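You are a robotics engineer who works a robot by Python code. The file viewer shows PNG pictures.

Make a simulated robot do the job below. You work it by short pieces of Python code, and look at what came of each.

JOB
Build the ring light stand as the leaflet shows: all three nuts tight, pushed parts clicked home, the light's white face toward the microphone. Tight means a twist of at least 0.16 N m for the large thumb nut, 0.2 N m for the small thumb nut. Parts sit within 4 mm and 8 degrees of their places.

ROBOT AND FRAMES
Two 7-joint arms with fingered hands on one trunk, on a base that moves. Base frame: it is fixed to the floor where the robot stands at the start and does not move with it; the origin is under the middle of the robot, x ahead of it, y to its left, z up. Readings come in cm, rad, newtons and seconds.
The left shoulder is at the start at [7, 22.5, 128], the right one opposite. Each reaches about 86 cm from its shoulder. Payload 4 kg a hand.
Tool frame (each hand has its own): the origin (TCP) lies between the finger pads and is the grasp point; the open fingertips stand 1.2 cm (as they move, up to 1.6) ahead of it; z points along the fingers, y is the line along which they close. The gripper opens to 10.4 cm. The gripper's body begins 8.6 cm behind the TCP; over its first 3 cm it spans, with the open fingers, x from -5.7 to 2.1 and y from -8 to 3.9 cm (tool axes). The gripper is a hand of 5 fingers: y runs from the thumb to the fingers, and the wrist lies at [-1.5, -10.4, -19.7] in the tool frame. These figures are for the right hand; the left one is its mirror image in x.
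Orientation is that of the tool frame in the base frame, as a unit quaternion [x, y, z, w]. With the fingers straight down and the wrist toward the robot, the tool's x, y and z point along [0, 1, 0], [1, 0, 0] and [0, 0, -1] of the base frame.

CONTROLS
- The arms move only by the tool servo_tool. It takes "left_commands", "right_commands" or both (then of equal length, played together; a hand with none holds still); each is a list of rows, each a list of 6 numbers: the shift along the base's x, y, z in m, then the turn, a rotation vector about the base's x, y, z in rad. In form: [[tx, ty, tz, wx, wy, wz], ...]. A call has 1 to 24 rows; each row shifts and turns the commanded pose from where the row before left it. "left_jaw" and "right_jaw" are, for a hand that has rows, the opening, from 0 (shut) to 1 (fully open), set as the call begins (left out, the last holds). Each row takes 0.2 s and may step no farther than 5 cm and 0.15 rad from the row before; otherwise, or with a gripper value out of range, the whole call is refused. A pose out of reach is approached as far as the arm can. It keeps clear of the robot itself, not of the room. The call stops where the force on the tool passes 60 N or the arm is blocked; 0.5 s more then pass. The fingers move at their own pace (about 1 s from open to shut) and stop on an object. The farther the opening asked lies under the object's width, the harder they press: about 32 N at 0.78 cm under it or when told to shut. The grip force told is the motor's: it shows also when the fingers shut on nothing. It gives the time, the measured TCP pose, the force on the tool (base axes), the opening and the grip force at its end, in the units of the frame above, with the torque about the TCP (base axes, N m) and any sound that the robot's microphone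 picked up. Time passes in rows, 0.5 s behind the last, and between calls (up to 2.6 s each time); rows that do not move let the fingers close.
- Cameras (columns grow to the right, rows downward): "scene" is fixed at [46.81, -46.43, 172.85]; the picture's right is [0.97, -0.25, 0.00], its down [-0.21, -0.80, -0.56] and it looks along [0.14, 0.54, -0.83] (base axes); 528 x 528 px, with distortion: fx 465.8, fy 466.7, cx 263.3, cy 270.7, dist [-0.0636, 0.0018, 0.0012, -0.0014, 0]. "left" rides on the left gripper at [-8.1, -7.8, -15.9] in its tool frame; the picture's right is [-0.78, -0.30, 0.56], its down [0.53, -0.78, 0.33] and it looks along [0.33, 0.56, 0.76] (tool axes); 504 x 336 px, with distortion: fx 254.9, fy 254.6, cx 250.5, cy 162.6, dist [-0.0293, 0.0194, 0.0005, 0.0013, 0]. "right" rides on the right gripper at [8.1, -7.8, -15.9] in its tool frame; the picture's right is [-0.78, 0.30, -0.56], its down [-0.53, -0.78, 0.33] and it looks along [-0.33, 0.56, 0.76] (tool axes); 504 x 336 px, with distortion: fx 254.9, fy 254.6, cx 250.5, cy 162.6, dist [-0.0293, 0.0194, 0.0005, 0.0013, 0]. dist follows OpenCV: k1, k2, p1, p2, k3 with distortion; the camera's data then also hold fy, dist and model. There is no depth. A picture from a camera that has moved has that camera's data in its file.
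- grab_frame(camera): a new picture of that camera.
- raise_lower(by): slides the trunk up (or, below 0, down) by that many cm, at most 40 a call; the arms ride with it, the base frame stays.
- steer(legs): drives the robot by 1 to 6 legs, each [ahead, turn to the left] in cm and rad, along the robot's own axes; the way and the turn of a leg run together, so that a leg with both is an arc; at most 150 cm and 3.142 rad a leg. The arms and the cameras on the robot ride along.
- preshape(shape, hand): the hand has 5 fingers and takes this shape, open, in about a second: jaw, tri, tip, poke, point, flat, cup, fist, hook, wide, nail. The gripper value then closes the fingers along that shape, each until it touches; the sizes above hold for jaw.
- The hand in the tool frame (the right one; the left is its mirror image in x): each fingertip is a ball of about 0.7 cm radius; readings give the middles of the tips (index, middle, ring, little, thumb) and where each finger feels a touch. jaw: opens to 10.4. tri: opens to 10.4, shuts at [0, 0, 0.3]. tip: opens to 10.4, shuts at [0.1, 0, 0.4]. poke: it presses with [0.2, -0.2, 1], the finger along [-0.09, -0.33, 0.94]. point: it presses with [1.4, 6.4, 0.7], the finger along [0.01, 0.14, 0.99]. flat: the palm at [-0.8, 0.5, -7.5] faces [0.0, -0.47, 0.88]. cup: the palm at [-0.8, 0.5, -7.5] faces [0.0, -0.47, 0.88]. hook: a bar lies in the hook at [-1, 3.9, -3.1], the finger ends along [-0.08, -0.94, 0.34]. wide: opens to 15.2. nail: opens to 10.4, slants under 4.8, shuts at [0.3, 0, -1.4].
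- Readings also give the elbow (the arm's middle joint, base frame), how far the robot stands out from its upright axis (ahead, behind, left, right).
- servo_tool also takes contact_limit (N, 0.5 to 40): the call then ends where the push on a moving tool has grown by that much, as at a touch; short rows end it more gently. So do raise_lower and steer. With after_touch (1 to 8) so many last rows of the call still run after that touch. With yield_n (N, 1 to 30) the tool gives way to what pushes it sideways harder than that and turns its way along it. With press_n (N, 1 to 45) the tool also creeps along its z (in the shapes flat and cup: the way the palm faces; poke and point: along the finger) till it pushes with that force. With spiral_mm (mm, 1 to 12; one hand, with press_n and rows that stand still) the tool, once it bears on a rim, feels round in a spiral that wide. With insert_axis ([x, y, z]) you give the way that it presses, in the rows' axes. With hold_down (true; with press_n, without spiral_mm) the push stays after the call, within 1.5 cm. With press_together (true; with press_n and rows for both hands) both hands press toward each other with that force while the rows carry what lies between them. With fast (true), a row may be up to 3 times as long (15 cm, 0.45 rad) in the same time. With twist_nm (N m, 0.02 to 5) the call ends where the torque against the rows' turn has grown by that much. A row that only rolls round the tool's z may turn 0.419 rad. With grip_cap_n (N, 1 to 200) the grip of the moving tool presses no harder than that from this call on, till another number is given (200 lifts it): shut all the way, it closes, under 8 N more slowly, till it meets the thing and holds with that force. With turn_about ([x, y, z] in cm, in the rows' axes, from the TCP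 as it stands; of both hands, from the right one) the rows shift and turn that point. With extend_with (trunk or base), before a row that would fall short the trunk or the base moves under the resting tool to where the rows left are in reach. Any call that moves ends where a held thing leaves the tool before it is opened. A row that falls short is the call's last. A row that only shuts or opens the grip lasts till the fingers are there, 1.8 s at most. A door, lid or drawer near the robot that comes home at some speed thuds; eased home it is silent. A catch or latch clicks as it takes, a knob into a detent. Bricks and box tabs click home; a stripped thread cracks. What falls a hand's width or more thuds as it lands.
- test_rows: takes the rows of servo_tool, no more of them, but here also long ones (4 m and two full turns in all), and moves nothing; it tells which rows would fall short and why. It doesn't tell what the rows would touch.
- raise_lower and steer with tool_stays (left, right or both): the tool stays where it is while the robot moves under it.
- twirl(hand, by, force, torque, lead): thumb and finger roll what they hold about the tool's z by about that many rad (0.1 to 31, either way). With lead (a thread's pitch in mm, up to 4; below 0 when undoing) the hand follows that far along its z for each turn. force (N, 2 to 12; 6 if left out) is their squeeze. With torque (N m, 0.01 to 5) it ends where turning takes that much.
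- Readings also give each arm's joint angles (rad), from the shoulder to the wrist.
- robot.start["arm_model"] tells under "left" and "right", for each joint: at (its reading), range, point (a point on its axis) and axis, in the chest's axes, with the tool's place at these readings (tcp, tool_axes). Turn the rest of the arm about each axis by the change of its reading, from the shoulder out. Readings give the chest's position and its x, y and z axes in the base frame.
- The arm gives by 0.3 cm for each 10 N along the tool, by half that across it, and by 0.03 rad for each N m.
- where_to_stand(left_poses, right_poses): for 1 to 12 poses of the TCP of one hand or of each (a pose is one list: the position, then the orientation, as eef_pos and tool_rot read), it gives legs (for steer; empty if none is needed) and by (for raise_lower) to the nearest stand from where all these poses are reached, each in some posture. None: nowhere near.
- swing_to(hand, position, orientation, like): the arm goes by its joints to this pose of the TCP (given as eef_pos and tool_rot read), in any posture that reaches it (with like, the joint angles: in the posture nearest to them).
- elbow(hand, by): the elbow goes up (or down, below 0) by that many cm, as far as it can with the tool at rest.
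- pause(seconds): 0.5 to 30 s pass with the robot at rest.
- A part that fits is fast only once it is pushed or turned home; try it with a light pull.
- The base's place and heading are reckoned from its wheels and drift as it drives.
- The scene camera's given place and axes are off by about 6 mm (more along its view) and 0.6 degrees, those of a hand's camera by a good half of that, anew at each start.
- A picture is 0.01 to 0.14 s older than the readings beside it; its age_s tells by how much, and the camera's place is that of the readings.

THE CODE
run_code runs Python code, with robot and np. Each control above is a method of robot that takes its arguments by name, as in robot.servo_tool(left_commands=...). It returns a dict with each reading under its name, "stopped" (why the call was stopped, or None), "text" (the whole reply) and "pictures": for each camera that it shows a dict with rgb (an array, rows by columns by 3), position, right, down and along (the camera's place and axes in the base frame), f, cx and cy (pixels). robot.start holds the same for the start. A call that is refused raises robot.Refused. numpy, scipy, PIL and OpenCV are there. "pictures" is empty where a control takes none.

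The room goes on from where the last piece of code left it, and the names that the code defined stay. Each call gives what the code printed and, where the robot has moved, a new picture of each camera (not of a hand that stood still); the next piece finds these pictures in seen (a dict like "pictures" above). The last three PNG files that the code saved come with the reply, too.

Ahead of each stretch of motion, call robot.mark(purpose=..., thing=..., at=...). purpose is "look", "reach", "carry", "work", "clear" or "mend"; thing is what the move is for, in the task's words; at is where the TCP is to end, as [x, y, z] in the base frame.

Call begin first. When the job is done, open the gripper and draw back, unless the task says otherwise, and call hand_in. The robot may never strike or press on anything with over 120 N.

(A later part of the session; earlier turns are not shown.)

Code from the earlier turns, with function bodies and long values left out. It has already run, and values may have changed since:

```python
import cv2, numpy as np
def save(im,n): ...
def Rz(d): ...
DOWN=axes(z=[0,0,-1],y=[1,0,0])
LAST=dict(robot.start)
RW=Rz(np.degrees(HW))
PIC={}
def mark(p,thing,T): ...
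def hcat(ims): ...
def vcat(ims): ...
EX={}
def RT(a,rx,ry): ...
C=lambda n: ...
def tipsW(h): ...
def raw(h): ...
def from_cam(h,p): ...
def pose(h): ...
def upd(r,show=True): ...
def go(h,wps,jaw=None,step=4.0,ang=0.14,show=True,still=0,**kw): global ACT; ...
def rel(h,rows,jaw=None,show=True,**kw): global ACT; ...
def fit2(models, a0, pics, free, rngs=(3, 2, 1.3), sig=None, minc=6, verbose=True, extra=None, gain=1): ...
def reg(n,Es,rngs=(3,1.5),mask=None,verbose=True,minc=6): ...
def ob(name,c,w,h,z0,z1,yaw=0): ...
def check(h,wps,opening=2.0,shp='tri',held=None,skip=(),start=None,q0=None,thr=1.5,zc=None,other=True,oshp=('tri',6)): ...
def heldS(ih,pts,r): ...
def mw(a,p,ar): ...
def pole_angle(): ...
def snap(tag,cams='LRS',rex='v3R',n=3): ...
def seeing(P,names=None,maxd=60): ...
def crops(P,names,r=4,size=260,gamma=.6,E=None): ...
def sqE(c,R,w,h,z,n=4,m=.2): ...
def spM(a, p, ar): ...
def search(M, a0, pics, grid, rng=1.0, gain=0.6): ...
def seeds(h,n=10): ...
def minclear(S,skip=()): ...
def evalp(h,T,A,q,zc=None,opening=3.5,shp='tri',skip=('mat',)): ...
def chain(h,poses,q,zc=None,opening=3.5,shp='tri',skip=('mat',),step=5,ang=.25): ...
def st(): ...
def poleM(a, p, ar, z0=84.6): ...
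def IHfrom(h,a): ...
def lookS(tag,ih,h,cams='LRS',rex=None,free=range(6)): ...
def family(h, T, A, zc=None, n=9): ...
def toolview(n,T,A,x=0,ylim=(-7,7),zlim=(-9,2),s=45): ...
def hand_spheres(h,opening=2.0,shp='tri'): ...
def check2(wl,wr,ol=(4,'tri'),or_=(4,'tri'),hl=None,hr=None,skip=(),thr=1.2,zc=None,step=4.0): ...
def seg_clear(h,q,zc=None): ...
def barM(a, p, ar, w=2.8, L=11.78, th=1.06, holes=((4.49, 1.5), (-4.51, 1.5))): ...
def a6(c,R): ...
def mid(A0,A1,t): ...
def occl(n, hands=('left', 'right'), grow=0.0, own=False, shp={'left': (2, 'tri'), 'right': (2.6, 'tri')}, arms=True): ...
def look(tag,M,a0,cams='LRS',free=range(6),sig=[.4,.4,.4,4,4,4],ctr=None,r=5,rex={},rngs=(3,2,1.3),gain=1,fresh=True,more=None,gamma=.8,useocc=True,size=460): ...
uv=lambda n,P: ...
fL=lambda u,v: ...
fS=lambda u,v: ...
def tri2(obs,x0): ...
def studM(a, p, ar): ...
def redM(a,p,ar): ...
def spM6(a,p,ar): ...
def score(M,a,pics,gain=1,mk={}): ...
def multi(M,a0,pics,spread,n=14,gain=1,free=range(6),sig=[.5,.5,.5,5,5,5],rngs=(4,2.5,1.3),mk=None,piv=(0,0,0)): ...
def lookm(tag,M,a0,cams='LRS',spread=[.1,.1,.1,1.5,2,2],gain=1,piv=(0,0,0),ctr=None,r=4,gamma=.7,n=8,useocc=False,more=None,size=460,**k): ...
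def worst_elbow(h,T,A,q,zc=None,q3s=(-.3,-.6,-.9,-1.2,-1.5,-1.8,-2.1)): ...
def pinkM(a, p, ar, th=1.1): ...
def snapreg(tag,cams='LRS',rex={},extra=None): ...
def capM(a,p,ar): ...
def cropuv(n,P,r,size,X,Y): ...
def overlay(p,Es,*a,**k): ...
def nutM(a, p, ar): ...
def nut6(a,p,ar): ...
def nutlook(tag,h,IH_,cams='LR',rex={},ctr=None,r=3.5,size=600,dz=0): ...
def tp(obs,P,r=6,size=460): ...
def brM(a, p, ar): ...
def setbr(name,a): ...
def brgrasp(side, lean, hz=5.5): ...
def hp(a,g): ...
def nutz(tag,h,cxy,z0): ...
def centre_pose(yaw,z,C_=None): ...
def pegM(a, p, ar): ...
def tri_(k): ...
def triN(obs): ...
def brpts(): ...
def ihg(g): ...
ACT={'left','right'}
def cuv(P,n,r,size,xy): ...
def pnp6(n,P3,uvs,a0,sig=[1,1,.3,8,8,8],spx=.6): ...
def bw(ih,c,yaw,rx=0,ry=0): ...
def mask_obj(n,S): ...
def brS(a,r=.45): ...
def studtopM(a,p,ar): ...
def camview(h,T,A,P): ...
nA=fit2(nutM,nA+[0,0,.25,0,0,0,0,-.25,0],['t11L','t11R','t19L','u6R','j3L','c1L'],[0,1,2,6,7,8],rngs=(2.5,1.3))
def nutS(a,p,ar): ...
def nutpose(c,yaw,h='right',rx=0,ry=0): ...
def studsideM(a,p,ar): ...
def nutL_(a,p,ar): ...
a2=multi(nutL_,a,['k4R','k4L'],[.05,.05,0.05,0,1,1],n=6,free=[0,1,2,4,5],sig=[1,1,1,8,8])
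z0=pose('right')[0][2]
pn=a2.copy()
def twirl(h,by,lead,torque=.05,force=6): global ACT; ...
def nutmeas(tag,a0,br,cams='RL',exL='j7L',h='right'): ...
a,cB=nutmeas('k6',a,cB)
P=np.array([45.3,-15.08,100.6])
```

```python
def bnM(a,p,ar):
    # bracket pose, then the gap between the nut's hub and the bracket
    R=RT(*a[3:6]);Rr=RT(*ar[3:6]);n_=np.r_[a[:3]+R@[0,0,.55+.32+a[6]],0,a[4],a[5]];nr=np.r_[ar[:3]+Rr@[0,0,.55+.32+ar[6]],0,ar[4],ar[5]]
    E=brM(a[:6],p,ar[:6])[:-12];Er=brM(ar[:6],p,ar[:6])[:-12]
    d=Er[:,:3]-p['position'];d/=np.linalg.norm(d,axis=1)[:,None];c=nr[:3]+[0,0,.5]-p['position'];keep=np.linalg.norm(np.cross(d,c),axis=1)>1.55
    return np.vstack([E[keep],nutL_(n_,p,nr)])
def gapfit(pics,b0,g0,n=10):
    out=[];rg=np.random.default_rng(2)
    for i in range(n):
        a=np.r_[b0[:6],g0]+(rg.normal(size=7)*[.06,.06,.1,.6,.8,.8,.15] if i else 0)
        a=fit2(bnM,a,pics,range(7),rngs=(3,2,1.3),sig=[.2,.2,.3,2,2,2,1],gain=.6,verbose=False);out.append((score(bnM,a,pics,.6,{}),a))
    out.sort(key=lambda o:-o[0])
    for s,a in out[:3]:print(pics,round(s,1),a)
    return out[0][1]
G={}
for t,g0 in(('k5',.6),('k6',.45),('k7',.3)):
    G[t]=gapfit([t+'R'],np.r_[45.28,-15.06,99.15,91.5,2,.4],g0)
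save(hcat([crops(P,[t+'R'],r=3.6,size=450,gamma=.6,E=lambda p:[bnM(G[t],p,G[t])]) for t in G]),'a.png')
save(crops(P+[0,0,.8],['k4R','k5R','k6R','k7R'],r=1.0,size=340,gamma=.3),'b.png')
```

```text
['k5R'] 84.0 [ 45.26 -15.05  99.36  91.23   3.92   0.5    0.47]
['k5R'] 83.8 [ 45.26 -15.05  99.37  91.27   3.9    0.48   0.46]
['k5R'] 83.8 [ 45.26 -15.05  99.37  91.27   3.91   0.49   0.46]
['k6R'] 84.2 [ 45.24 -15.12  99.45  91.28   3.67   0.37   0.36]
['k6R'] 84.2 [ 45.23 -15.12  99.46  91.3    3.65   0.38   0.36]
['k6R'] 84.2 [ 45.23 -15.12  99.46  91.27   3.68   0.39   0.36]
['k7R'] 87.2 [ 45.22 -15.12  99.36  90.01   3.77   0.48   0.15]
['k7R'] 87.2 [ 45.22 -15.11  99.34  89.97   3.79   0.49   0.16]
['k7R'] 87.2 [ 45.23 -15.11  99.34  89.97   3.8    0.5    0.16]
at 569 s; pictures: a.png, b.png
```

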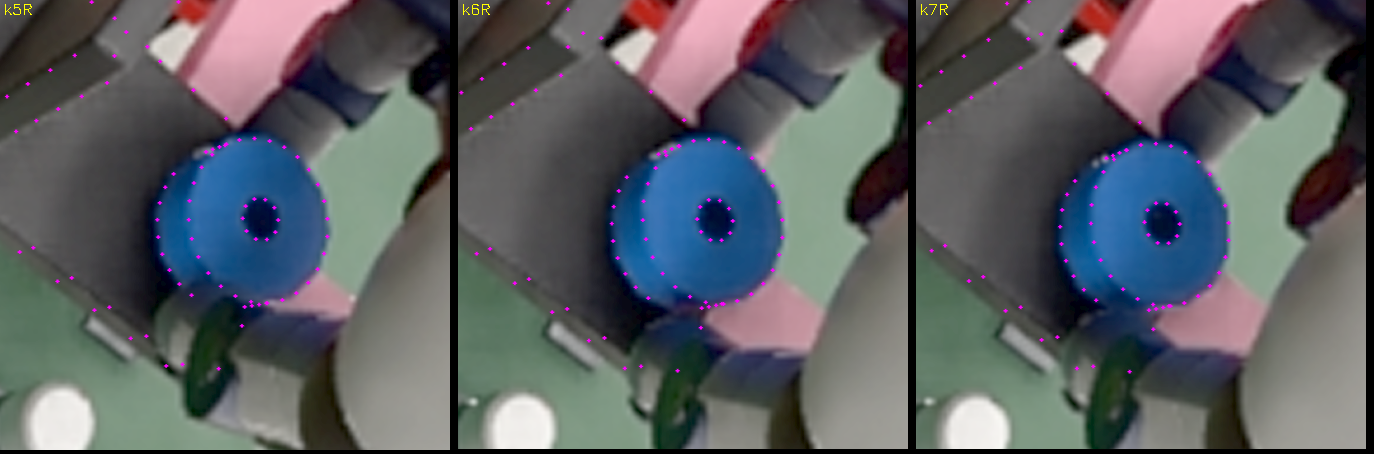

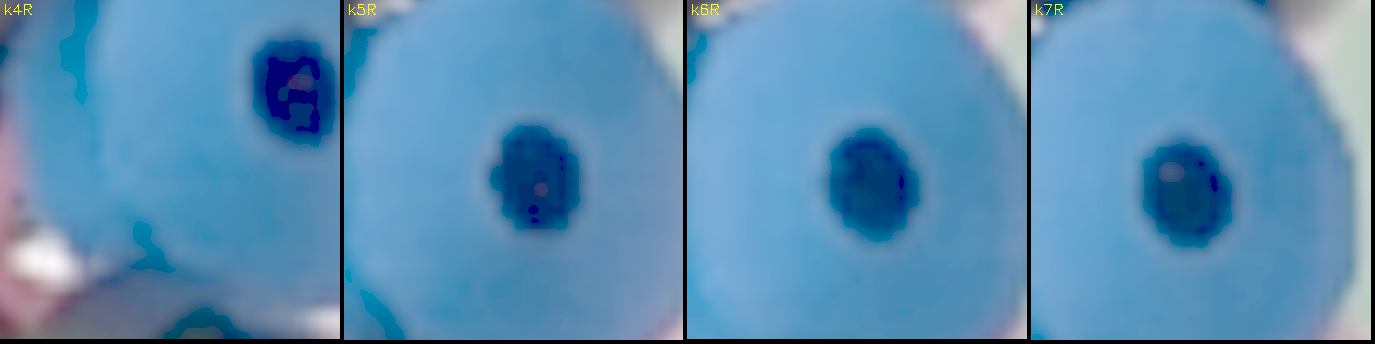

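```python
mark('work','small blue thumb nut',pose('right')[0]+[0,0,.15])
r=rel('right',[[0,0,.17]],show=False)
r=rel('right',[[0,0,0]],jaw=0.0,grip_cap_n=18)
def wstroke(h,ang,tw,n=None,dz=0):
    T,A=pose(h);n=n or int(np.ceil(abs(ang)/.06));y0=np.degrees(np.arctan2(A[1,1],A[0,1]))
    r=rel(h,[[0,0,dz/n,*(A[:,2]*ang/n)]]*n+[[0,0,0]]*0,twist_nm=tw,turn_about=A@[0,-.1,0])
    A=pose(h)[1];print('yaw',round(y0,1),'->',round(np.degrees(np.arctan2(A[1,1],A[0,1])),1));return r
r=wstroke('right',0.66,0.27)
ACT={'right'};r=robot.pause(seconds=0.6);upd(r)
snap('k8','RL',rex=None,n=4);EX['k8L']=EX['j7L'];EX['k8R']=EX['k7R'].copy()
```

```text
t 570.7 stopped: None | chest z 137.52
  right [ 45.61 -15.08 101.2 ] y [-0.17  0.98  0.02] z [-0.    0.02 -1.  ] F [-0.38  1.31  0.1 ] M [-0.03 -0.01 -0.05] w 2.01 g 9.6 
    q [ 1.43  0.85 -1.9   1.71  2.1  -0.8  -1.25]
  > left_mean force: [-0.03, 0.03, 0.08]
  > right_mean force: [-0.07, 0.63, 0.07]
  > right_touch: [[0.19, 1.2, 0.41], -, -, -, [0.21, -1.24, 0.23]]
  > right joints allow a turn about the tool's z of: [0.524, -2.443]
t 573.5 stopped: None | chest z 137.45
  right [ 45.87 -15.24 101.43] y [0.47 0.88 0.02] z [ 0.    0.02 -1.  ] F [ 1.23 -5.13  1.9 ] M [0.   0.   0.02] w 1.68 g 18.1 
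    q [ 1.56  0.94 -2.12  1.97  1.33 -0.41  0.01]
  > right_touch: [[0.4, 0.9, 0.41], -, -, -, [0.04, -1.29, 0.21]]
  > right joints allow a turn about the tool's z of: [0.0, 0.0]
yaw 100.0 -> 61.9
t 574.1 stopped: None | chest z 137.45
  right [ 45.87 -15.24 101.43] y [0.47 0.88 0.02] z [ 0.    0.02 -1.  ] F [ 1.34 -4.21  1.7 ] M [ 0.02 -0.04  0.07] w 1.71 g 18.3 
    q [ 1.56  0.94 -2.12  1.97  1.33 -0.41  0.01]
  > left_mean force: [0.17, 0.24, -0.14]
  > right_mean force: [3.11, -4.15, 1.8]
  > right_touch: [[0.35, 0.88, 0.38], -, -, -, [0.17, -1.31, 0.24]]
at 574 s; pictures: scene, right
```

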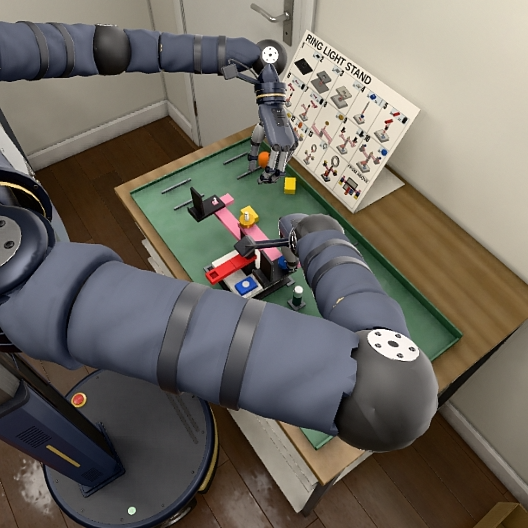

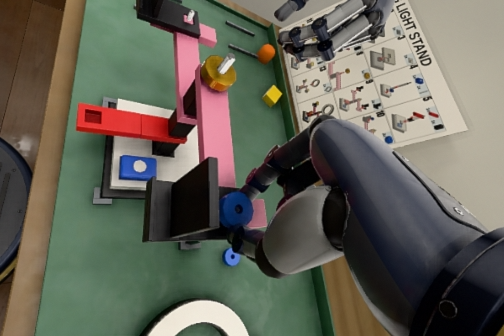

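```python
An=RT(0,1.5,0)@Rz(104)@DOWN;Tn=np.array([45.58,-15.09,101.15])
mark('work','small blue thumb nut',Tn)
r=rel('right',[[0,0,0]],jaw=3.2/10.4,show=False)
r=go('right',[(Tn,An)],ang=.1)
snap('k9','RL',rex=None,n=4);EX['k9L']=EX['j7L'];EX['k9R']=np.zeros(6)
g=gapfit(['k9R'],G['k7'][:6]+[.1,0,0,0,0,0],.1)
T,A=pose('right');print('nut in tool',A.T@(g[:3]+RT(*g[3:6])@[0,0,1.37+g[6]]-T));print(LAST['right_fingertips'])
save(crops(P,['k9R'],r=3.6,size=600,gamma=.6,E=lambda p:[bnM(g,p,g)]),'a.png')
```

```text
t 577.8 stopped: None | chest z 137.3
  right [ 45.32 -14.85 100.87] y [-0.24  0.97  0.03] z [-0.01  0.02 -1.  ] F [ 0.   0.  -0.3] M [-0.01 -0.02  0.03] w 3.36 g 0.1 
    q [ 1.41  0.84 -1.88  1.69  2.12 -0.86 -1.32]
  > right joints allow a turn about the tool's z of: [0.524, -2.443]
['k9R'] 84.1 [ 45.29 -15.15  99.36  89.54   3.68   0.25   0.18]
['k9R'] 84.1 [ 45.29 -15.16  99.37  89.54   3.69   0.27   0.18]
['k9R'] 84.1 [ 45.29 -15.16  99.37  89.54   3.69   0.26   0.18]
nut in tool [ 0.12 -0.39 -0.05]
[[-0.01, 2.31, 0.36], [-0.84, -0.35, -4.82], [-2.42, -0.67, -5.6], [-3.71, -0.84, -6.22], [0.06, -2.39, 0.32]]
at 578 s; pictures: scene, right, a.png
```

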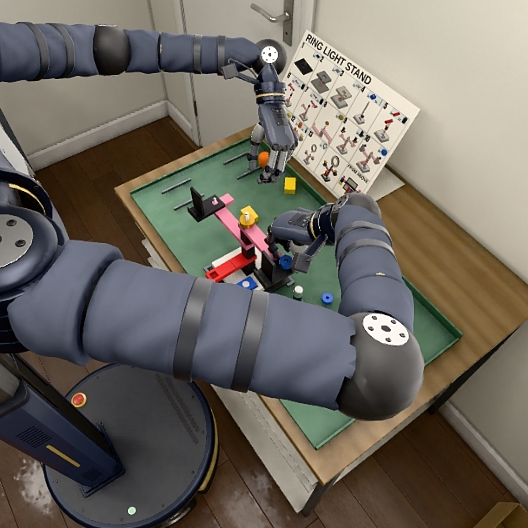

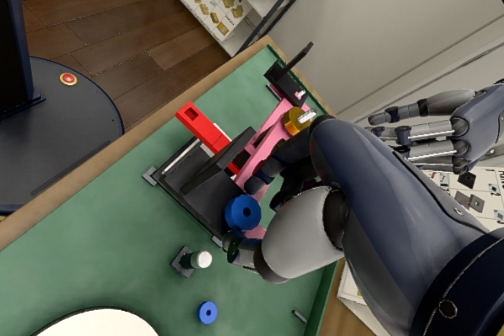

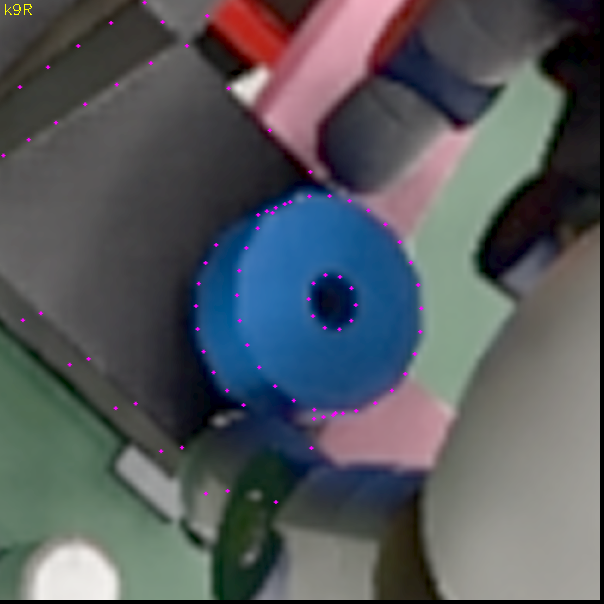

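```python
r=rel('right',[[.08,-.11,.16],[.08,-.11,.16]],show=False)
snap('k10','R',rex=None,n=4);EX['k10R']=np.zeros(6)
g=gapfit(['k10R'],g,.15,n=4)
T,A=pose('right');nt=A.T@(g[:3]+RT(*g[3:6])@[0,0,1.37+g[6]]-T);print(T,'nut in tool',nt)
if abs(nt[0])<.25 and abs(nt[1]+.1)<.2:
    r=twirl('right',9.5,0.8,torque=.08)
    snap('k11','RL',rex=None,n=4);EX['k11L']=EX['j7L'];EX['k11R']=np.zeros(6)
    g=gapfit(['k11R'],g,.05,n=6)
    T,A=pose('right');nt=A.T@(g[:3]+RT(*g[3:6])@[0,0,1.37+g[6]]-T);print(T,'nut in tool',nt)
    save(crops(P,['k11R','k11L'],r=3.6,size=600,gamma=.6,E=lambda p:[bnM(g,p,g)]),'a.png')
```

```text
['k10R'] 80.5 [ 45.36 -15.22  99.43  89.3    3.66   0.61   0.29]
['k10R'] 80.4 [ 45.37 -15.21  99.43  89.38   3.62   0.55   0.28]
['k10R'] 80.3 [ 45.37 -15.22  99.43  89.29   3.64   0.5    0.28]
[ 45.72 -15.19 101.47] nut in tool [ 0.37 -0.06  0.38]
at 579 s; pictures: scene, right
```

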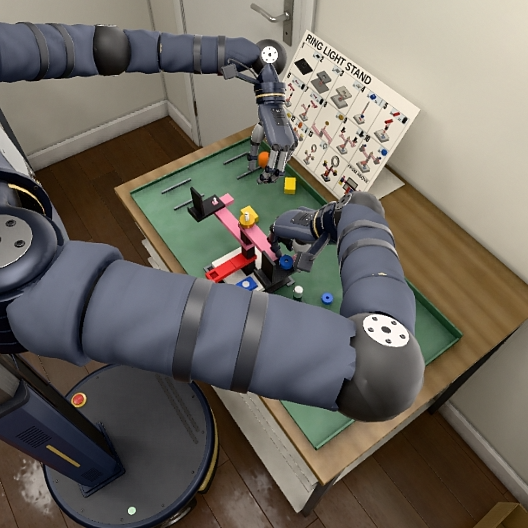

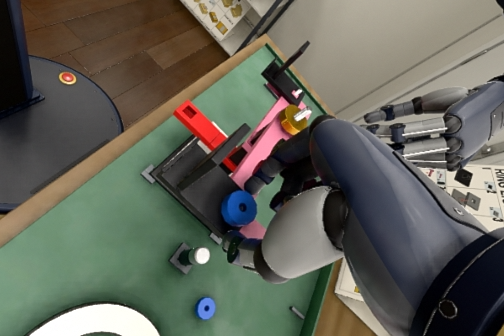

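```python
snap('k10','LS',rex=None,n=4);EX['k10L']=EX['j7L']
EX['k10R']=np.zeros(6);reg('k10R',st(),rngs=(3,1.5,1.2),mask=mask_obj('k10R',np.vstack([[[45.3,-15.1,100.7,1.5]],brS(cB,.5)])))
g2=gapfit(['k10R','k10L','k10S'],g,.15,n=8)
print(raw('right')[0],from_cam('right',PIC['k10R'])[0],pose('right')[0]);print(tipsW('right'))
save(crops(P,['k10R','k10L','k10S'],r=3.6,size=460,gamma=.6,E=lambda p:[bnM(g2,p,g2)]),'a.png')
save(crops(P,['k7L','k9L','k10L'],r=3,size=460,gamma=.6),'b.png')
```

```text
reg k10R [-0.12  0.09 -0.11  0.04  0.19 -0.11] 19 0.23
['k10R', 'k10L', 'k10S'] 192.2 [ 45.24 -15.07  99.12  89.09   2.85  -0.03   0.37]
['k10R', 'k10L', 'k10S'] 190.4 [ 45.25 -15.07  99.2   89.06   3.2   -0.26   0.29]
['k10R', 'k10L', 'k10S'] 189.0 [ 45.22 -15.05  99.11  89.13   3.3    0.84   0.38]
[ 45.72 -15.19 101.47] [ 45.74 -15.19 101.43] [ 45.72 -15.19 101.47]
[[ 45.16 -12.94 101.17]
 [ 46.64 -15.44 106.28]
 [ 48.26 -15.39 107.05]
 [ 49.55 -15.25 107.67]
 [ 46.24 -17.52 101.09]]
at 579 s; pictures: a.png, b.png
```

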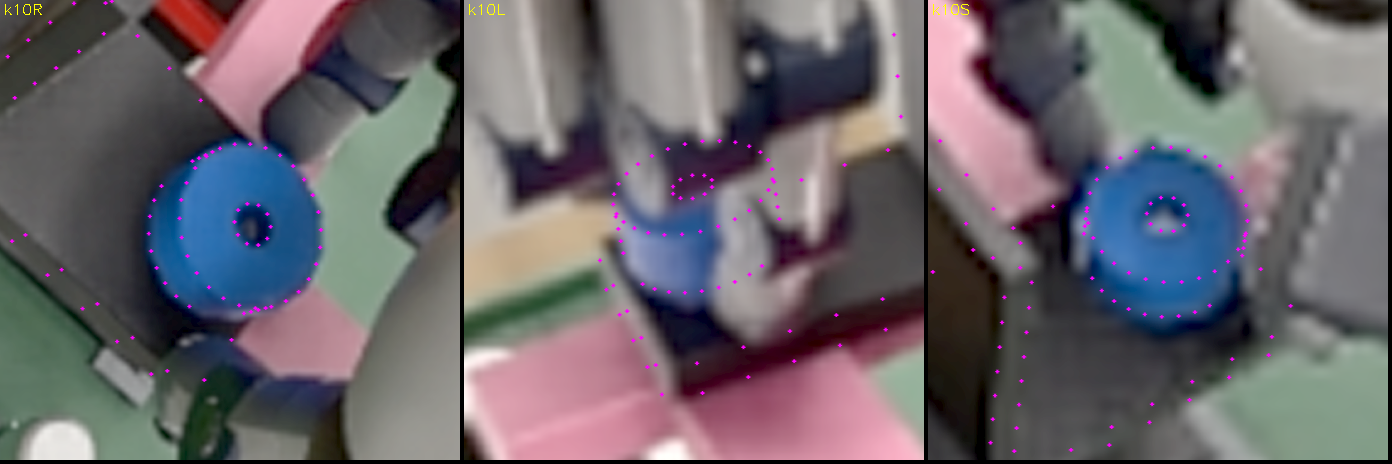

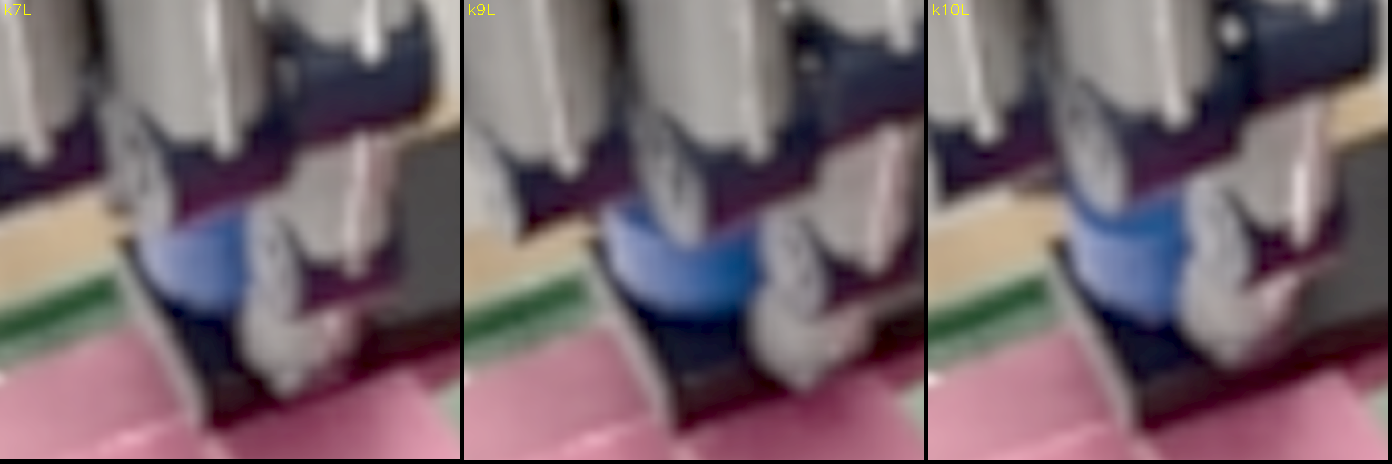

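```python
r=rel('right',[[-.18,.02,-.15]],show=False)
r=twirl('right',9.5,0.8,torque=.08)
snap('k11','RLS',rex=None,n=4);EX['k11L']=EX['j7L'];EX['k11R']=np.zeros(6)
g=gapfit(['k11R'],g,.1,n=6)
T,A=pose('right');nt=A.T@(g[:3]+RT(*g[3:6])@[0,0,1.37+g[6]]-T);print(T,'nut in tool',nt)
save(crops(P,['k11R','k11L','k11S'],r=3.2,size=460,gamma=.6),'a.png')
```

```text
t 609.0 stopped: the jaws are shut, and hold nothing | chest z 137.3
  right [ 45.24 -15.02 101.07] y [-0.24  0.97  0.03] z [-0.01  0.03 -1.  ] F [0.26 0.12 0.  ] M [ 0.06 -0.   -0.01] w 2.09 g 8.4 
    q [ 1.4   0.85 -1.86  1.69  2.12 -0.87 -1.32]
  > left_mean force: [0.14, -0.13, -0.26]
  > right_mean force: [-0.28, 0.54, 0.45]
  > right_touch: [[0.26, 2.14, 1.19], -, -, -, [0.02, -1.26, 0.28]]
  > fingers rolled: 4.468
  > strokes: 7
  > stopped: the jaws are shut, and hold nothing
moved [-0.26  0.12 -0.22] dt 29.8 4.468 7
['k11R'] 80.7 [ 45.31 -15.14  99.37  89.99   3.61   0.92   0.17]
['k11R'] 79.5 [ 45.31 -15.14  99.39  90.2    3.58   0.89   0.14]
['k11R'] 79.5 [ 45.31 -15.14  99.39  90.24   3.56   0.88   0.14]
[ 45.24 -15.02 101.07] nut in tool [-0.04 -0.24  0.15]
at 611 s; pictures: scene, right, a.png
```

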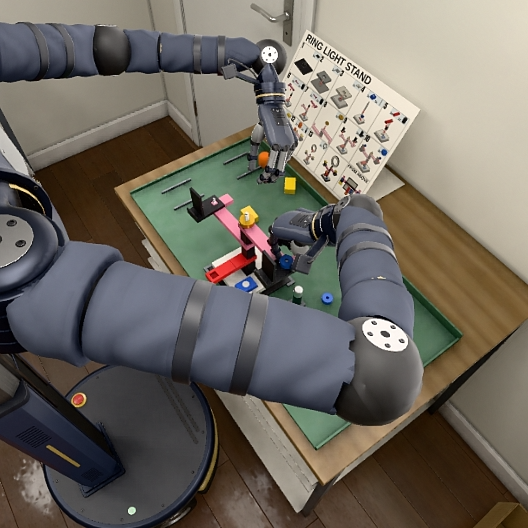

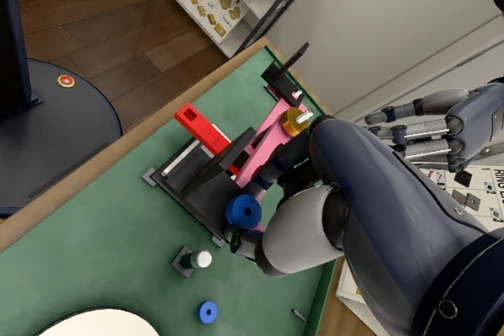

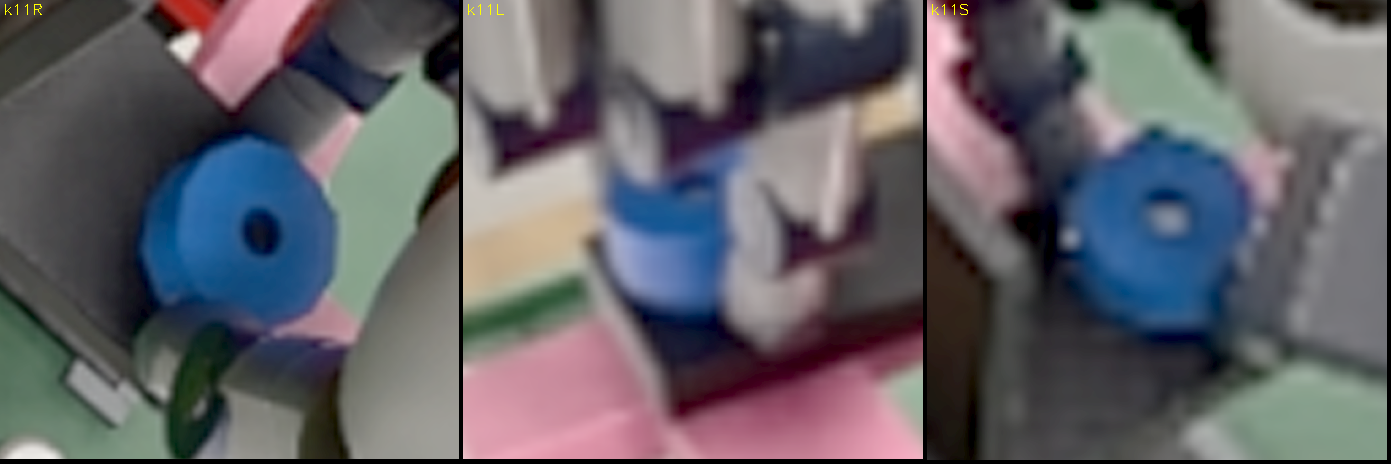

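```python
T,A=pose('right')
mark('work','small blue thumb nut',T+[0,0,.2])
n=5
r=rel('right',[[0,0,0]],jaw=3.3/10.4,show=False)
r=rel('right',[[.05/n,-.1/n,.2/n,*(-A[:,2]*.45/n)]]*n,turn_about=A@[0,-.1,0])
def ncheck(tag,g,cams='RLS',exL='j7L',P=P,h='right'):
    snap(tag,cams,rex=None,n=4);k=h[0].upper();o='L' if k=='R' else 'R'
    if o in cams:EX[tag+o]=EX[exL]
    EX[tag+k]=np.zeros(6)
    g=gapfit([tag+k],g,g[6],n=5)
    T,A=pose(h);c=g[:3]+RT(*g[3:6])@[0,0,1.37+g[6]];p=C(tag+k);d=c-p['position']
    for zt in(.2,.4,.6):
        dt=A.T@d;ct=A.T@(p['position']-T);print('  if depth',zt,(ct+dt*(zt-ct[2])/dt[2]).round(2),end='')
    print('\nnut in tool',A.T@(c-T),'T',T)
    save(crops(P,[tag+c for c in cams],r=3.2,size=460,gamma=.6),'a.png');return g
g=ncheck('k12',g)
```

```text
t 613.8 stopped: None | chest z 137.25
  right [ 45.29 -15.17 101.31] y [-0.64  0.77  0.03] z [-0.01  0.03 -1.  ] F [-0.11  0.57  0.2 ] M [ 0.01 -0.01 -0.01] w 3.5 g 0.1 
    q [ 1.39  0.72 -1.82  1.52  2.18 -1.18 -1.71]
  > right joints allow a turn about the tool's z of: [1.047, -1.92]
['k12R'] 66.1 [ 45.28 -15.11  99.2   88.54   2.72  -0.2    0.3 ]
['k12R'] 65.9 [ 45.28 -15.1   99.21  88.63   2.72  -0.24   0.29]
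['k12R'] 65.2 [ 45.28 -15.11  99.22  88.75   2.75  -0.11   0.28]
  if depth 0.2 [ 0.15 -0.12  0.2 ]  if depth 0.4 [ 0.05 -0.03  0.4 ]  if depth 0.6 [-0.05  0.07  0.6 ]
nut in tool [ 0.03 -0.02  0.43] T [ 45.29 -15.17 101.31]
at 614 s; pictures: scene, right, a.png
```

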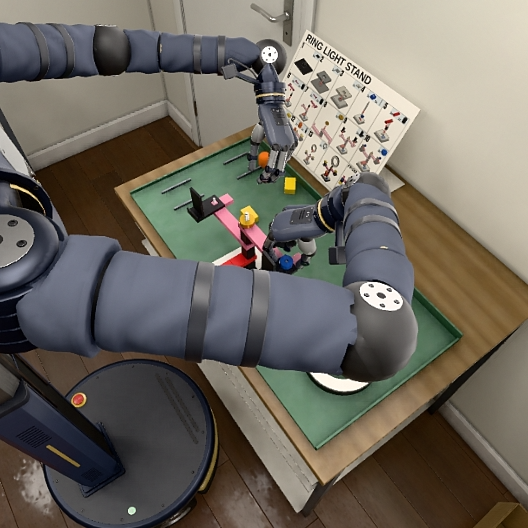

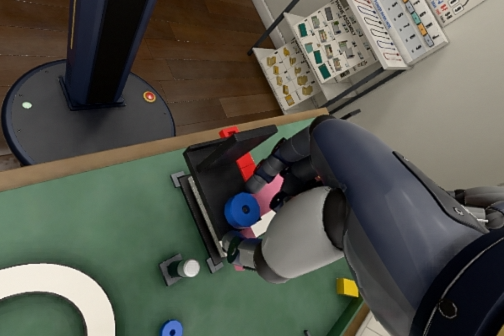

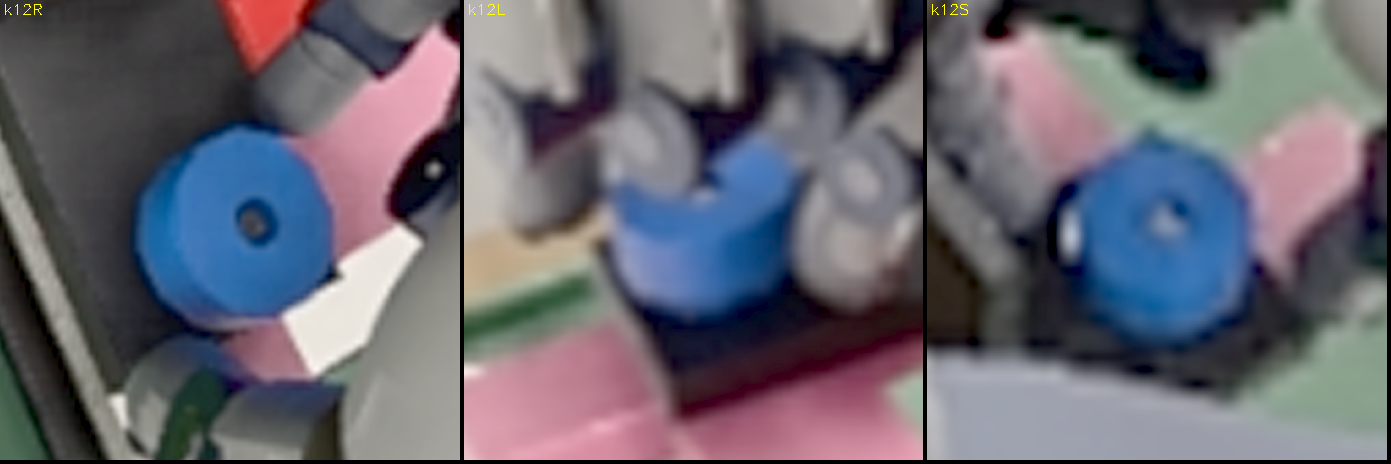

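```python
r=rel('right',[[0,0,0]]*3,jaw=0.0,grip_cap_n=16)
r=wstroke('right',0.8,0.27)
def tq(h,n=1):
    global ACT;ACT={h};r=robot.pause(seconds=0.5);upd(r,False);print('F',np.round(RW.T@np.array(r[h+'_mean force']),2),'M',np.round(RW.T@np.array(r[h+'_moment']),3),'w',r[h+'_gripper_width'],'g',r[h+'_grasp_force'],r.get(h+'_touch'));return r
snap('k13','RLS',rex=None,n=4);EX['k13L']=EX['j7L'];EX['k13R']=np.zeros(6)
save(crops(P,['k13R','k13L','k13S'],r=3.2,size=460,gamma=.6),'a.png')
print(r['text'])
```

```text
t 615.7 stopped: None | chest z 137.25
  right [ 45.29 -15.18 101.34] y [-0.64  0.77  0.03] z [-0.01  0.03 -1.  ] F [ 0.51  0.24 -0.1 ] M [-0.01  0.04 -0.03] w 2.16 g 16.2 
    q [ 1.39  0.72 -1.82  1.52  2.18 -1.18 -1.71]
  > left_mean force: [0.07, -0.07, 0.04]
  > right_mean force: [-0.23, 0.06, 0.01]
  > right_touch: [[0.18, 1.34, 0.4], -, -, -, [0.09, -1.07, 0.25]]
  > right joints allow a turn about the tool's z of: [1.047, -1.92]
t 620.9 stopped: None | chest z 137.9
  right [ 45.34 -15.23 101.37] y [0.1  0.99 0.03] z [-0.01  0.03 -1.  ] F [ 2.6  -1.05  2.1 ] M [ 0.01 -0.    0.15] w 2.12 g 16.3 
    q [ 1.44  0.93 -1.94  1.82  1.94 -0.61 -0.91]
  > right_touch: [[0.13, 1.26, 0.27], -, -, -, [0.3, -1.05, 0.22]]
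  > right joints allow a turn about the tool's z of: [0.175, -2.793]
yaw 129.8 -> 84.0
t: 620.9
left_eef_pos: [64.84, 23.35, 103.0]
left_tool_rot: [0.962, 0.169, -0.212, 0.038]
left_wrist_force: [0.6, 0.1, -0.5]
left_moment: [-0.01, 0.04, 0.0]
left_gripper_width: 2.9
left_grasp_force: 0.1
left_shape: tri
left_fingertips: [[-0.83, 2.04, 0.4], [0.87, 2.11, 0.34], [2.42, -0.74, -5.54], [3.57, -0.75, -6.17], [0.02, -2.28, 0.33]]
left_joint angles: [1.093, 0.335, -1.192, 0.977, 1.852, -1.461, -0.923]
left_elbow: [39.95, 41.79, 124.11]
right_eef_pos: [65.0, 1.13, 101.45]
right_tool_rot: [-0.122, 0.992, 0.013, -0.007]
right_wrist_force: [2.8, -0.1, 2.1]
right_moment: [0.01, 0.0, 0.15]
right_gripper_width: 2.12
right_grasp_force: 16.3
right_shape: tip
right_fingertips: [[-0.02, 1.61, 0.26], [-0.81, -0.2, -5.84], [-2.5, -0.41, -6.56], [-3.72, -0.55, -7.01], [0.01, -1.56, 0.21]]
right_touch: [[0.13, 1.26, 0.27], -, -, -, [0.3, -1.05, 0.22]]
right_joint angles: [1.442, 0.927, -1.944, 1.819, 1.943, -0.611, -0.906]
right_elbow: [59.9, -35.64, 134.26]
right joints allow a turn about the tool's z of: [0.175, -2.793]
trunk travel left (down, up): [-87.1, 6.9]
robot x, y, heading: [17.04, 0.05, 0.348]
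stands out: [68.1, 27.0, 39.4, 55.4]
chest position: [17.33, -0.03, 137.9]
chest axes: [[0.9406, 0.3395, -0.0004], [-0.3395, 0.9406, 0.0001], [0.0004, 0.0, 1.0]]
at 621 s; pictures: scene, right, a.png
```

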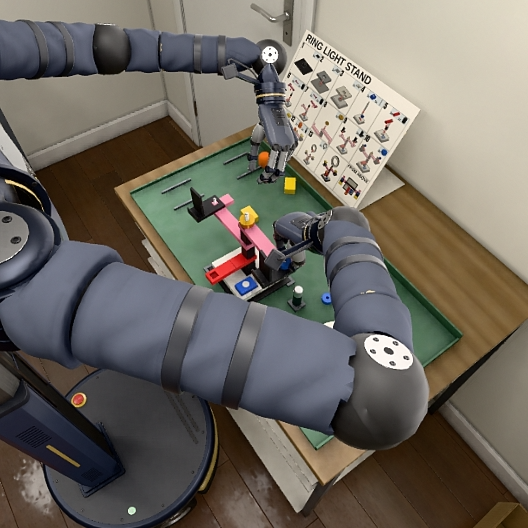

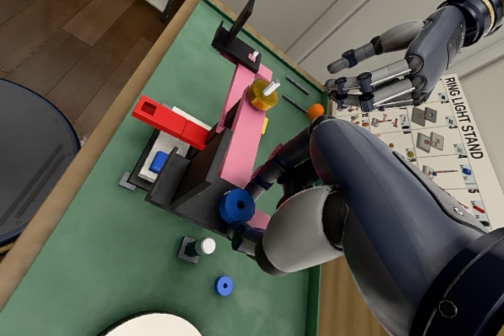

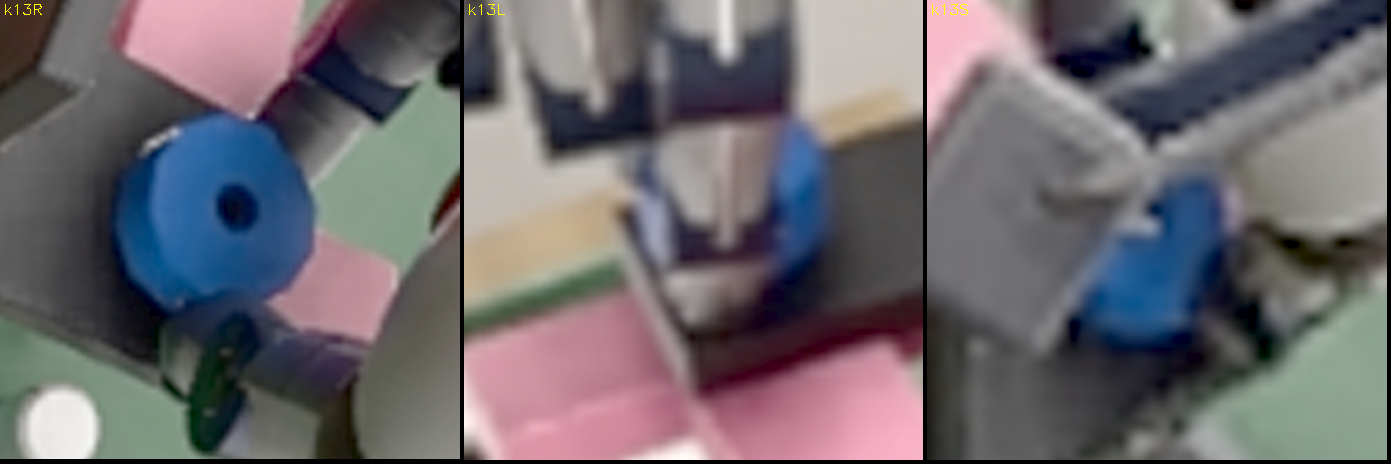

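```python
def windback(h,ang,shift=(0,0,0),jaw=3.3):
    T,A=pose(h);n=int(np.ceil(ang/.13))
    rel(h,[[0,0,0]],jaw=jaw/10.4,show=False)
    return rel(h,[[*(np.array(shift)/n),*(-A[:,2]*ang/n)]]*n,turn_about=A@[0,-.1,0],show=False)
r=windback('right',.82,(0,0,-.03))
g=ncheck('k14',g,cams='R')
```

```text
['k14R'] 66.9 [ 45.35 -15.08  99.08  88.24   2.44  -0.57   0.31]
['k14R'] 66.1 [ 45.33 -15.1   99.13  88.33   2.77  -0.27   0.3 ]
['k14R'] 66.0 [ 45.33 -15.1   99.15  88.42   2.81  -0.21   0.29]
  if depth 0.2 [ 0.14 -0.12  0.2 ]  if depth 0.4 [ 0.04 -0.02  0.4 ]  if depth 0.6 [-0.05  0.07  0.6 ]
nut in tool [-0.05  0.07  0.6 ] T [ 45.34 -15.26 101.36]
at 624 s; pictures: scene, right, a.png
```

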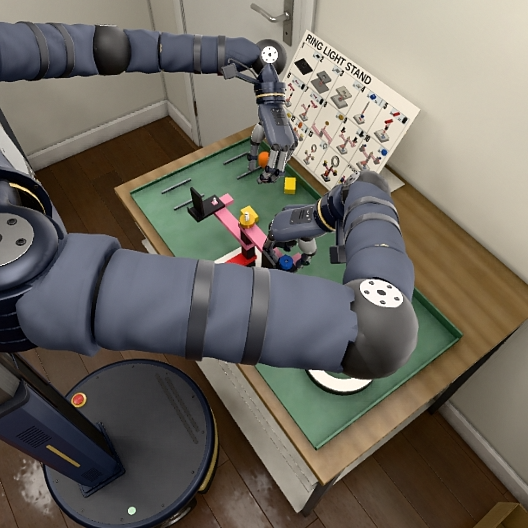

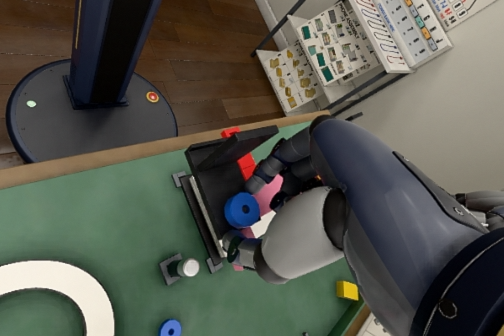

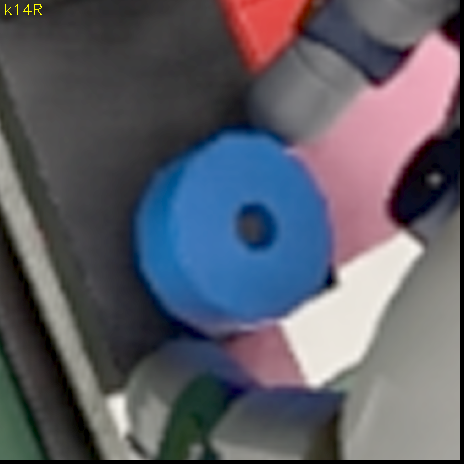

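```python
r=rel('right',[[0,0,0]]*3,jaw=0.0,grip_cap_n=18)
r=wstroke('right',0.85,0.28)
snap('k15','RLS',rex=None,n=4);EX['k15L']=EX['j7L'];EX['k15R']=np.zeros(6)
save(crops(P,['k15R','k15L','k15S'],r=3.2,size=460,gamma=.6),'a.png')
print(r.get('heard'))
```

```text
t 626.4 stopped: None | chest z 137.41
  right [ 45.37 -15.27 101.37] y [-0.66  0.75  0.03] z [-0.01  0.03 -1.  ] F [ 0.73  0.27 -0.9 ] M [ 0.   -0.02 -0.06] w 2.16 g 18.0 
    q [ 1.4   0.72 -1.82  1.52  2.18 -1.19 -1.73]
  > left_mean force: [-0.21, -0.03, -0.07]
  > right_mean force: [-0.27, 0.25, 0.23]
  > right_touch: [[0.08, 1.29, 0.35], -, -, -, [0.04, -1.09, 0.15]]
  > right joints allow a turn about the tool's z of: [1.047, -1.92]
t 630.7 stopped: stopped in row 11 (right hand): the torque grew by the amount asked; the commanded pose is now the measured one | chest z 137.37
  right [ 45.37 -15.28 101.36] y [-0.14  0.99  0.04] z [-0.01  0.04 -1.  ] F [-1.31  0.79  0.7 ] M [0.02 0.   0.27] w 1.99 g 18.1 
    q [ 1.41  0.89 -1.87  1.73  2.09 -0.8  -1.22]
  > right_touch: [[-0.12, 1.33, 0.36], -, -, -, [0.15, -1.19, 0.25]]
  > right joints allow a turn about the tool's z of: [0.349, -2.443]
  > stopped in row 11 (right hand): the torque grew by the amount asked; the commanded pose is now the measured one
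yaw 130.9 -> 97.8
None
at 631 s; pictures: scene, right, a.png
```

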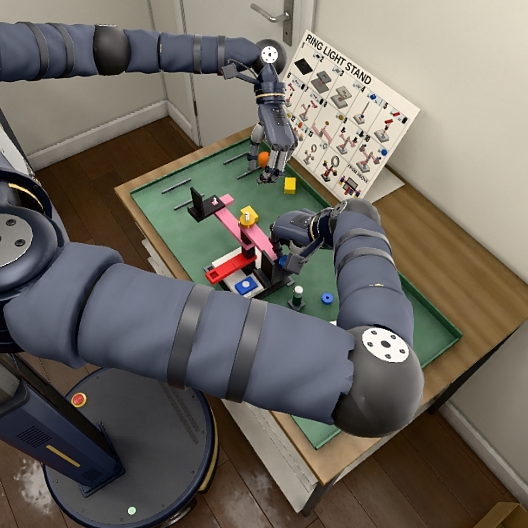

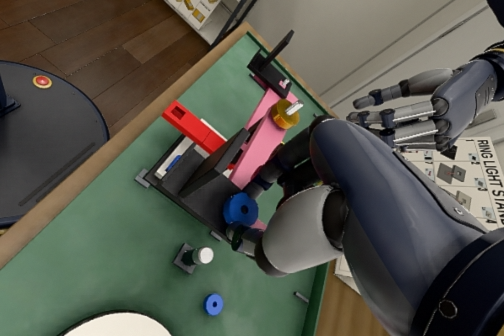

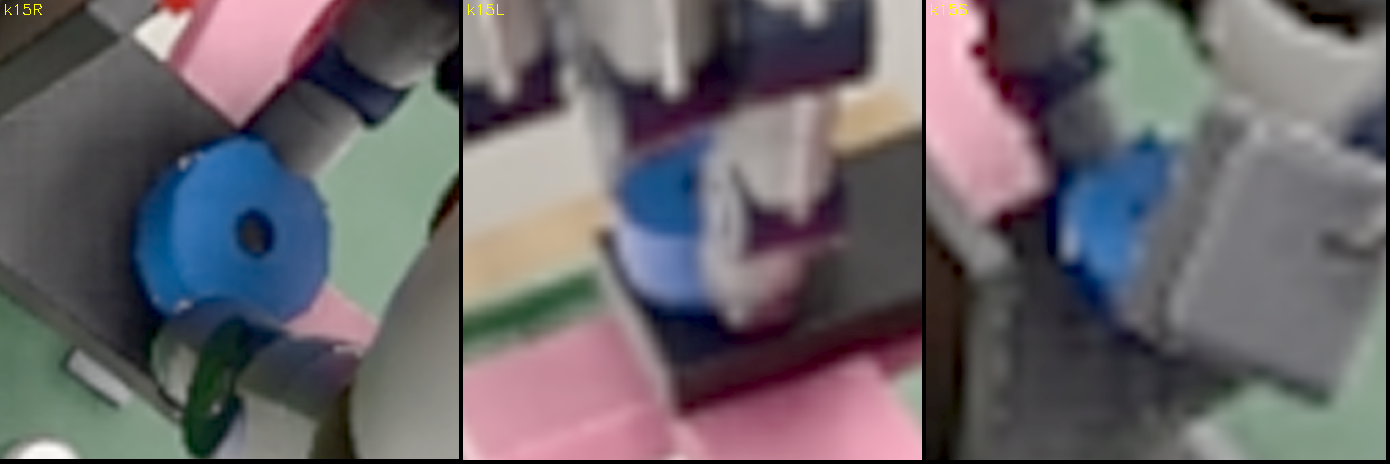

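```python
r=robot.grab_frame(camera='right');print([k for k in r.keys()])
Ms=[]
for i in range(3):
    ACT={'right'};r=robot.pause(seconds=0.5);upd(r,False);Ms.append(r['right_moment'])
print(np.array(Ms),r['right_touch'])
aBseat=np.array([45.3,-15.1,99.15,88.4,2.8,0]);setbr('brB',np.r_[aBseat[:4],0,0]);ob('nutR',[45.3,-15.15],2.5,2.5,99.7,101.3)
T,A=pose('right');Tn,An=centre_pose(100,86.0,nA[:2])
wr=[(T+[0,0,2.6],A,1.5),(np.array([51,-19,103.5]),An),(np.array([55.5,-18.3,96]),An),(Tn,An)]
q=check('right',wr,3.6,'tip',skip=('pinkRT','nutR','studR','brB','pinkR'),oshp=('tri',2.8),thr=2.5)
check('right',[centre_pose(100,82.0,nA[:2])],3.8,'tip',start=(Tn,An),q0=q,skip=('nutA',),thr=2.5)
```

```text
['stopped', 'text', 'taken', 'pictures']
[[-0.01 -0.01  0.22]
 [ 0.01  0.01  0.24]
 [ 0.03  0.05  0.28]] [[-0.12, 1.26, 0.39], None, None, None, [0.13, -1.24, 0.25]]
right n 17 ik err 0.00 q [ 1.08  0.46 -1.73  0.77  2.29 -1.01 -1.81] margin 0.58 j 5 other arm 13.6 elbow [ 33.97 -35.52 122.72]
right n 2 ik err 0.00 q [ 1.    0.33 -1.69  0.51  2.32 -1.06 -1.95] margin 0.47 j 4 other arm 17.8 elbow [ 33.88 -31.47 119.85]
    mat 0.1 at 1 [0.1, 2.4, 0.4]
at 632 s; pictures: scene
```

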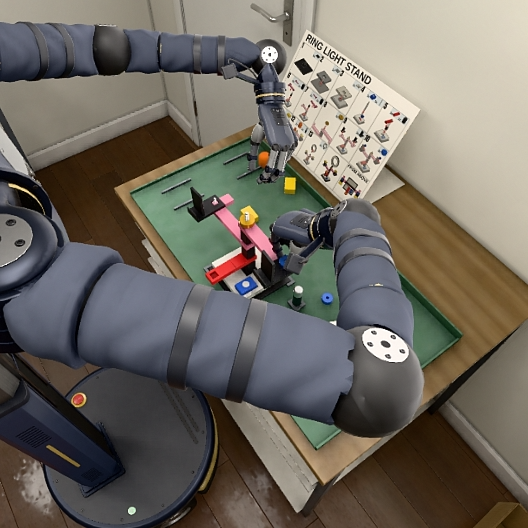

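```python
r=wstroke('right',0.15,0.09,n=3)
print(r.get('heard'))
```

```text
t 633.3 stopped: None | chest z 137.47
  right [ 45.64 -15.45 101.6 ] y [0.02 1.   0.04] z [-0.01  0.04 -1.  ] F [ 4.15 -2.35  2.6 ] M [0.01 0.03 0.05] w 2.04 g 17.8 
    q [ 1.43  0.92 -1.9   1.78  2.01 -0.69 -1.03]
  > right_touch: [[0.2, 1.19, 0.3], -, -, -, [0.69, -1.0, 0.2]]
  > right joints allow a turn about the tool's z of: [0.349, -2.618]
yaw 97.8 -> 88.9
None
at 633 s; pictures: scene, right
```

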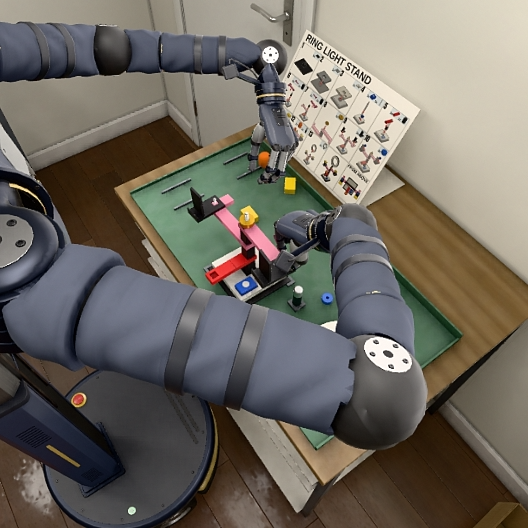

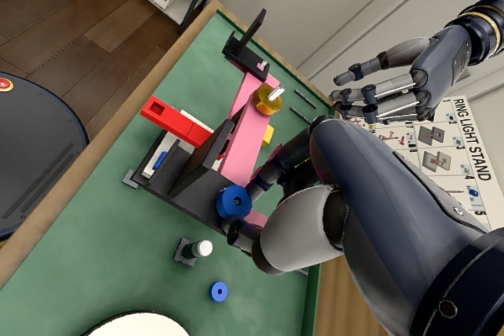

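```python
mark('mend','small blue thumb nut',[45.35,-15.25,101.35])
r=windback('right',.65)
g=ncheck('k16',g,cams='R')
```

```text
['k16R'] 66.0 [ 45.34 -15.07  99.04  88.39   2.67   0.22   0.33]
['k16R'] 65.7 [ 45.34 -15.08  99.07  88.65   2.58   0.11   0.3 ]
['k16R'] 65.7 [ 45.35 -15.08  99.07  88.65   2.52   0.02   0.3 ]
  if depth 0.2 [-0.   -0.29  0.2 ]  if depth 0.4 [-0.1  -0.19  0.4 ]  if depth 0.6 [-0.2 -0.1  0.6]
nut in tool [-0.24 -0.06  0.68] T [ 45.12 -15.27 101.42]
at 637 s; pictures: scene, right, a.png
```

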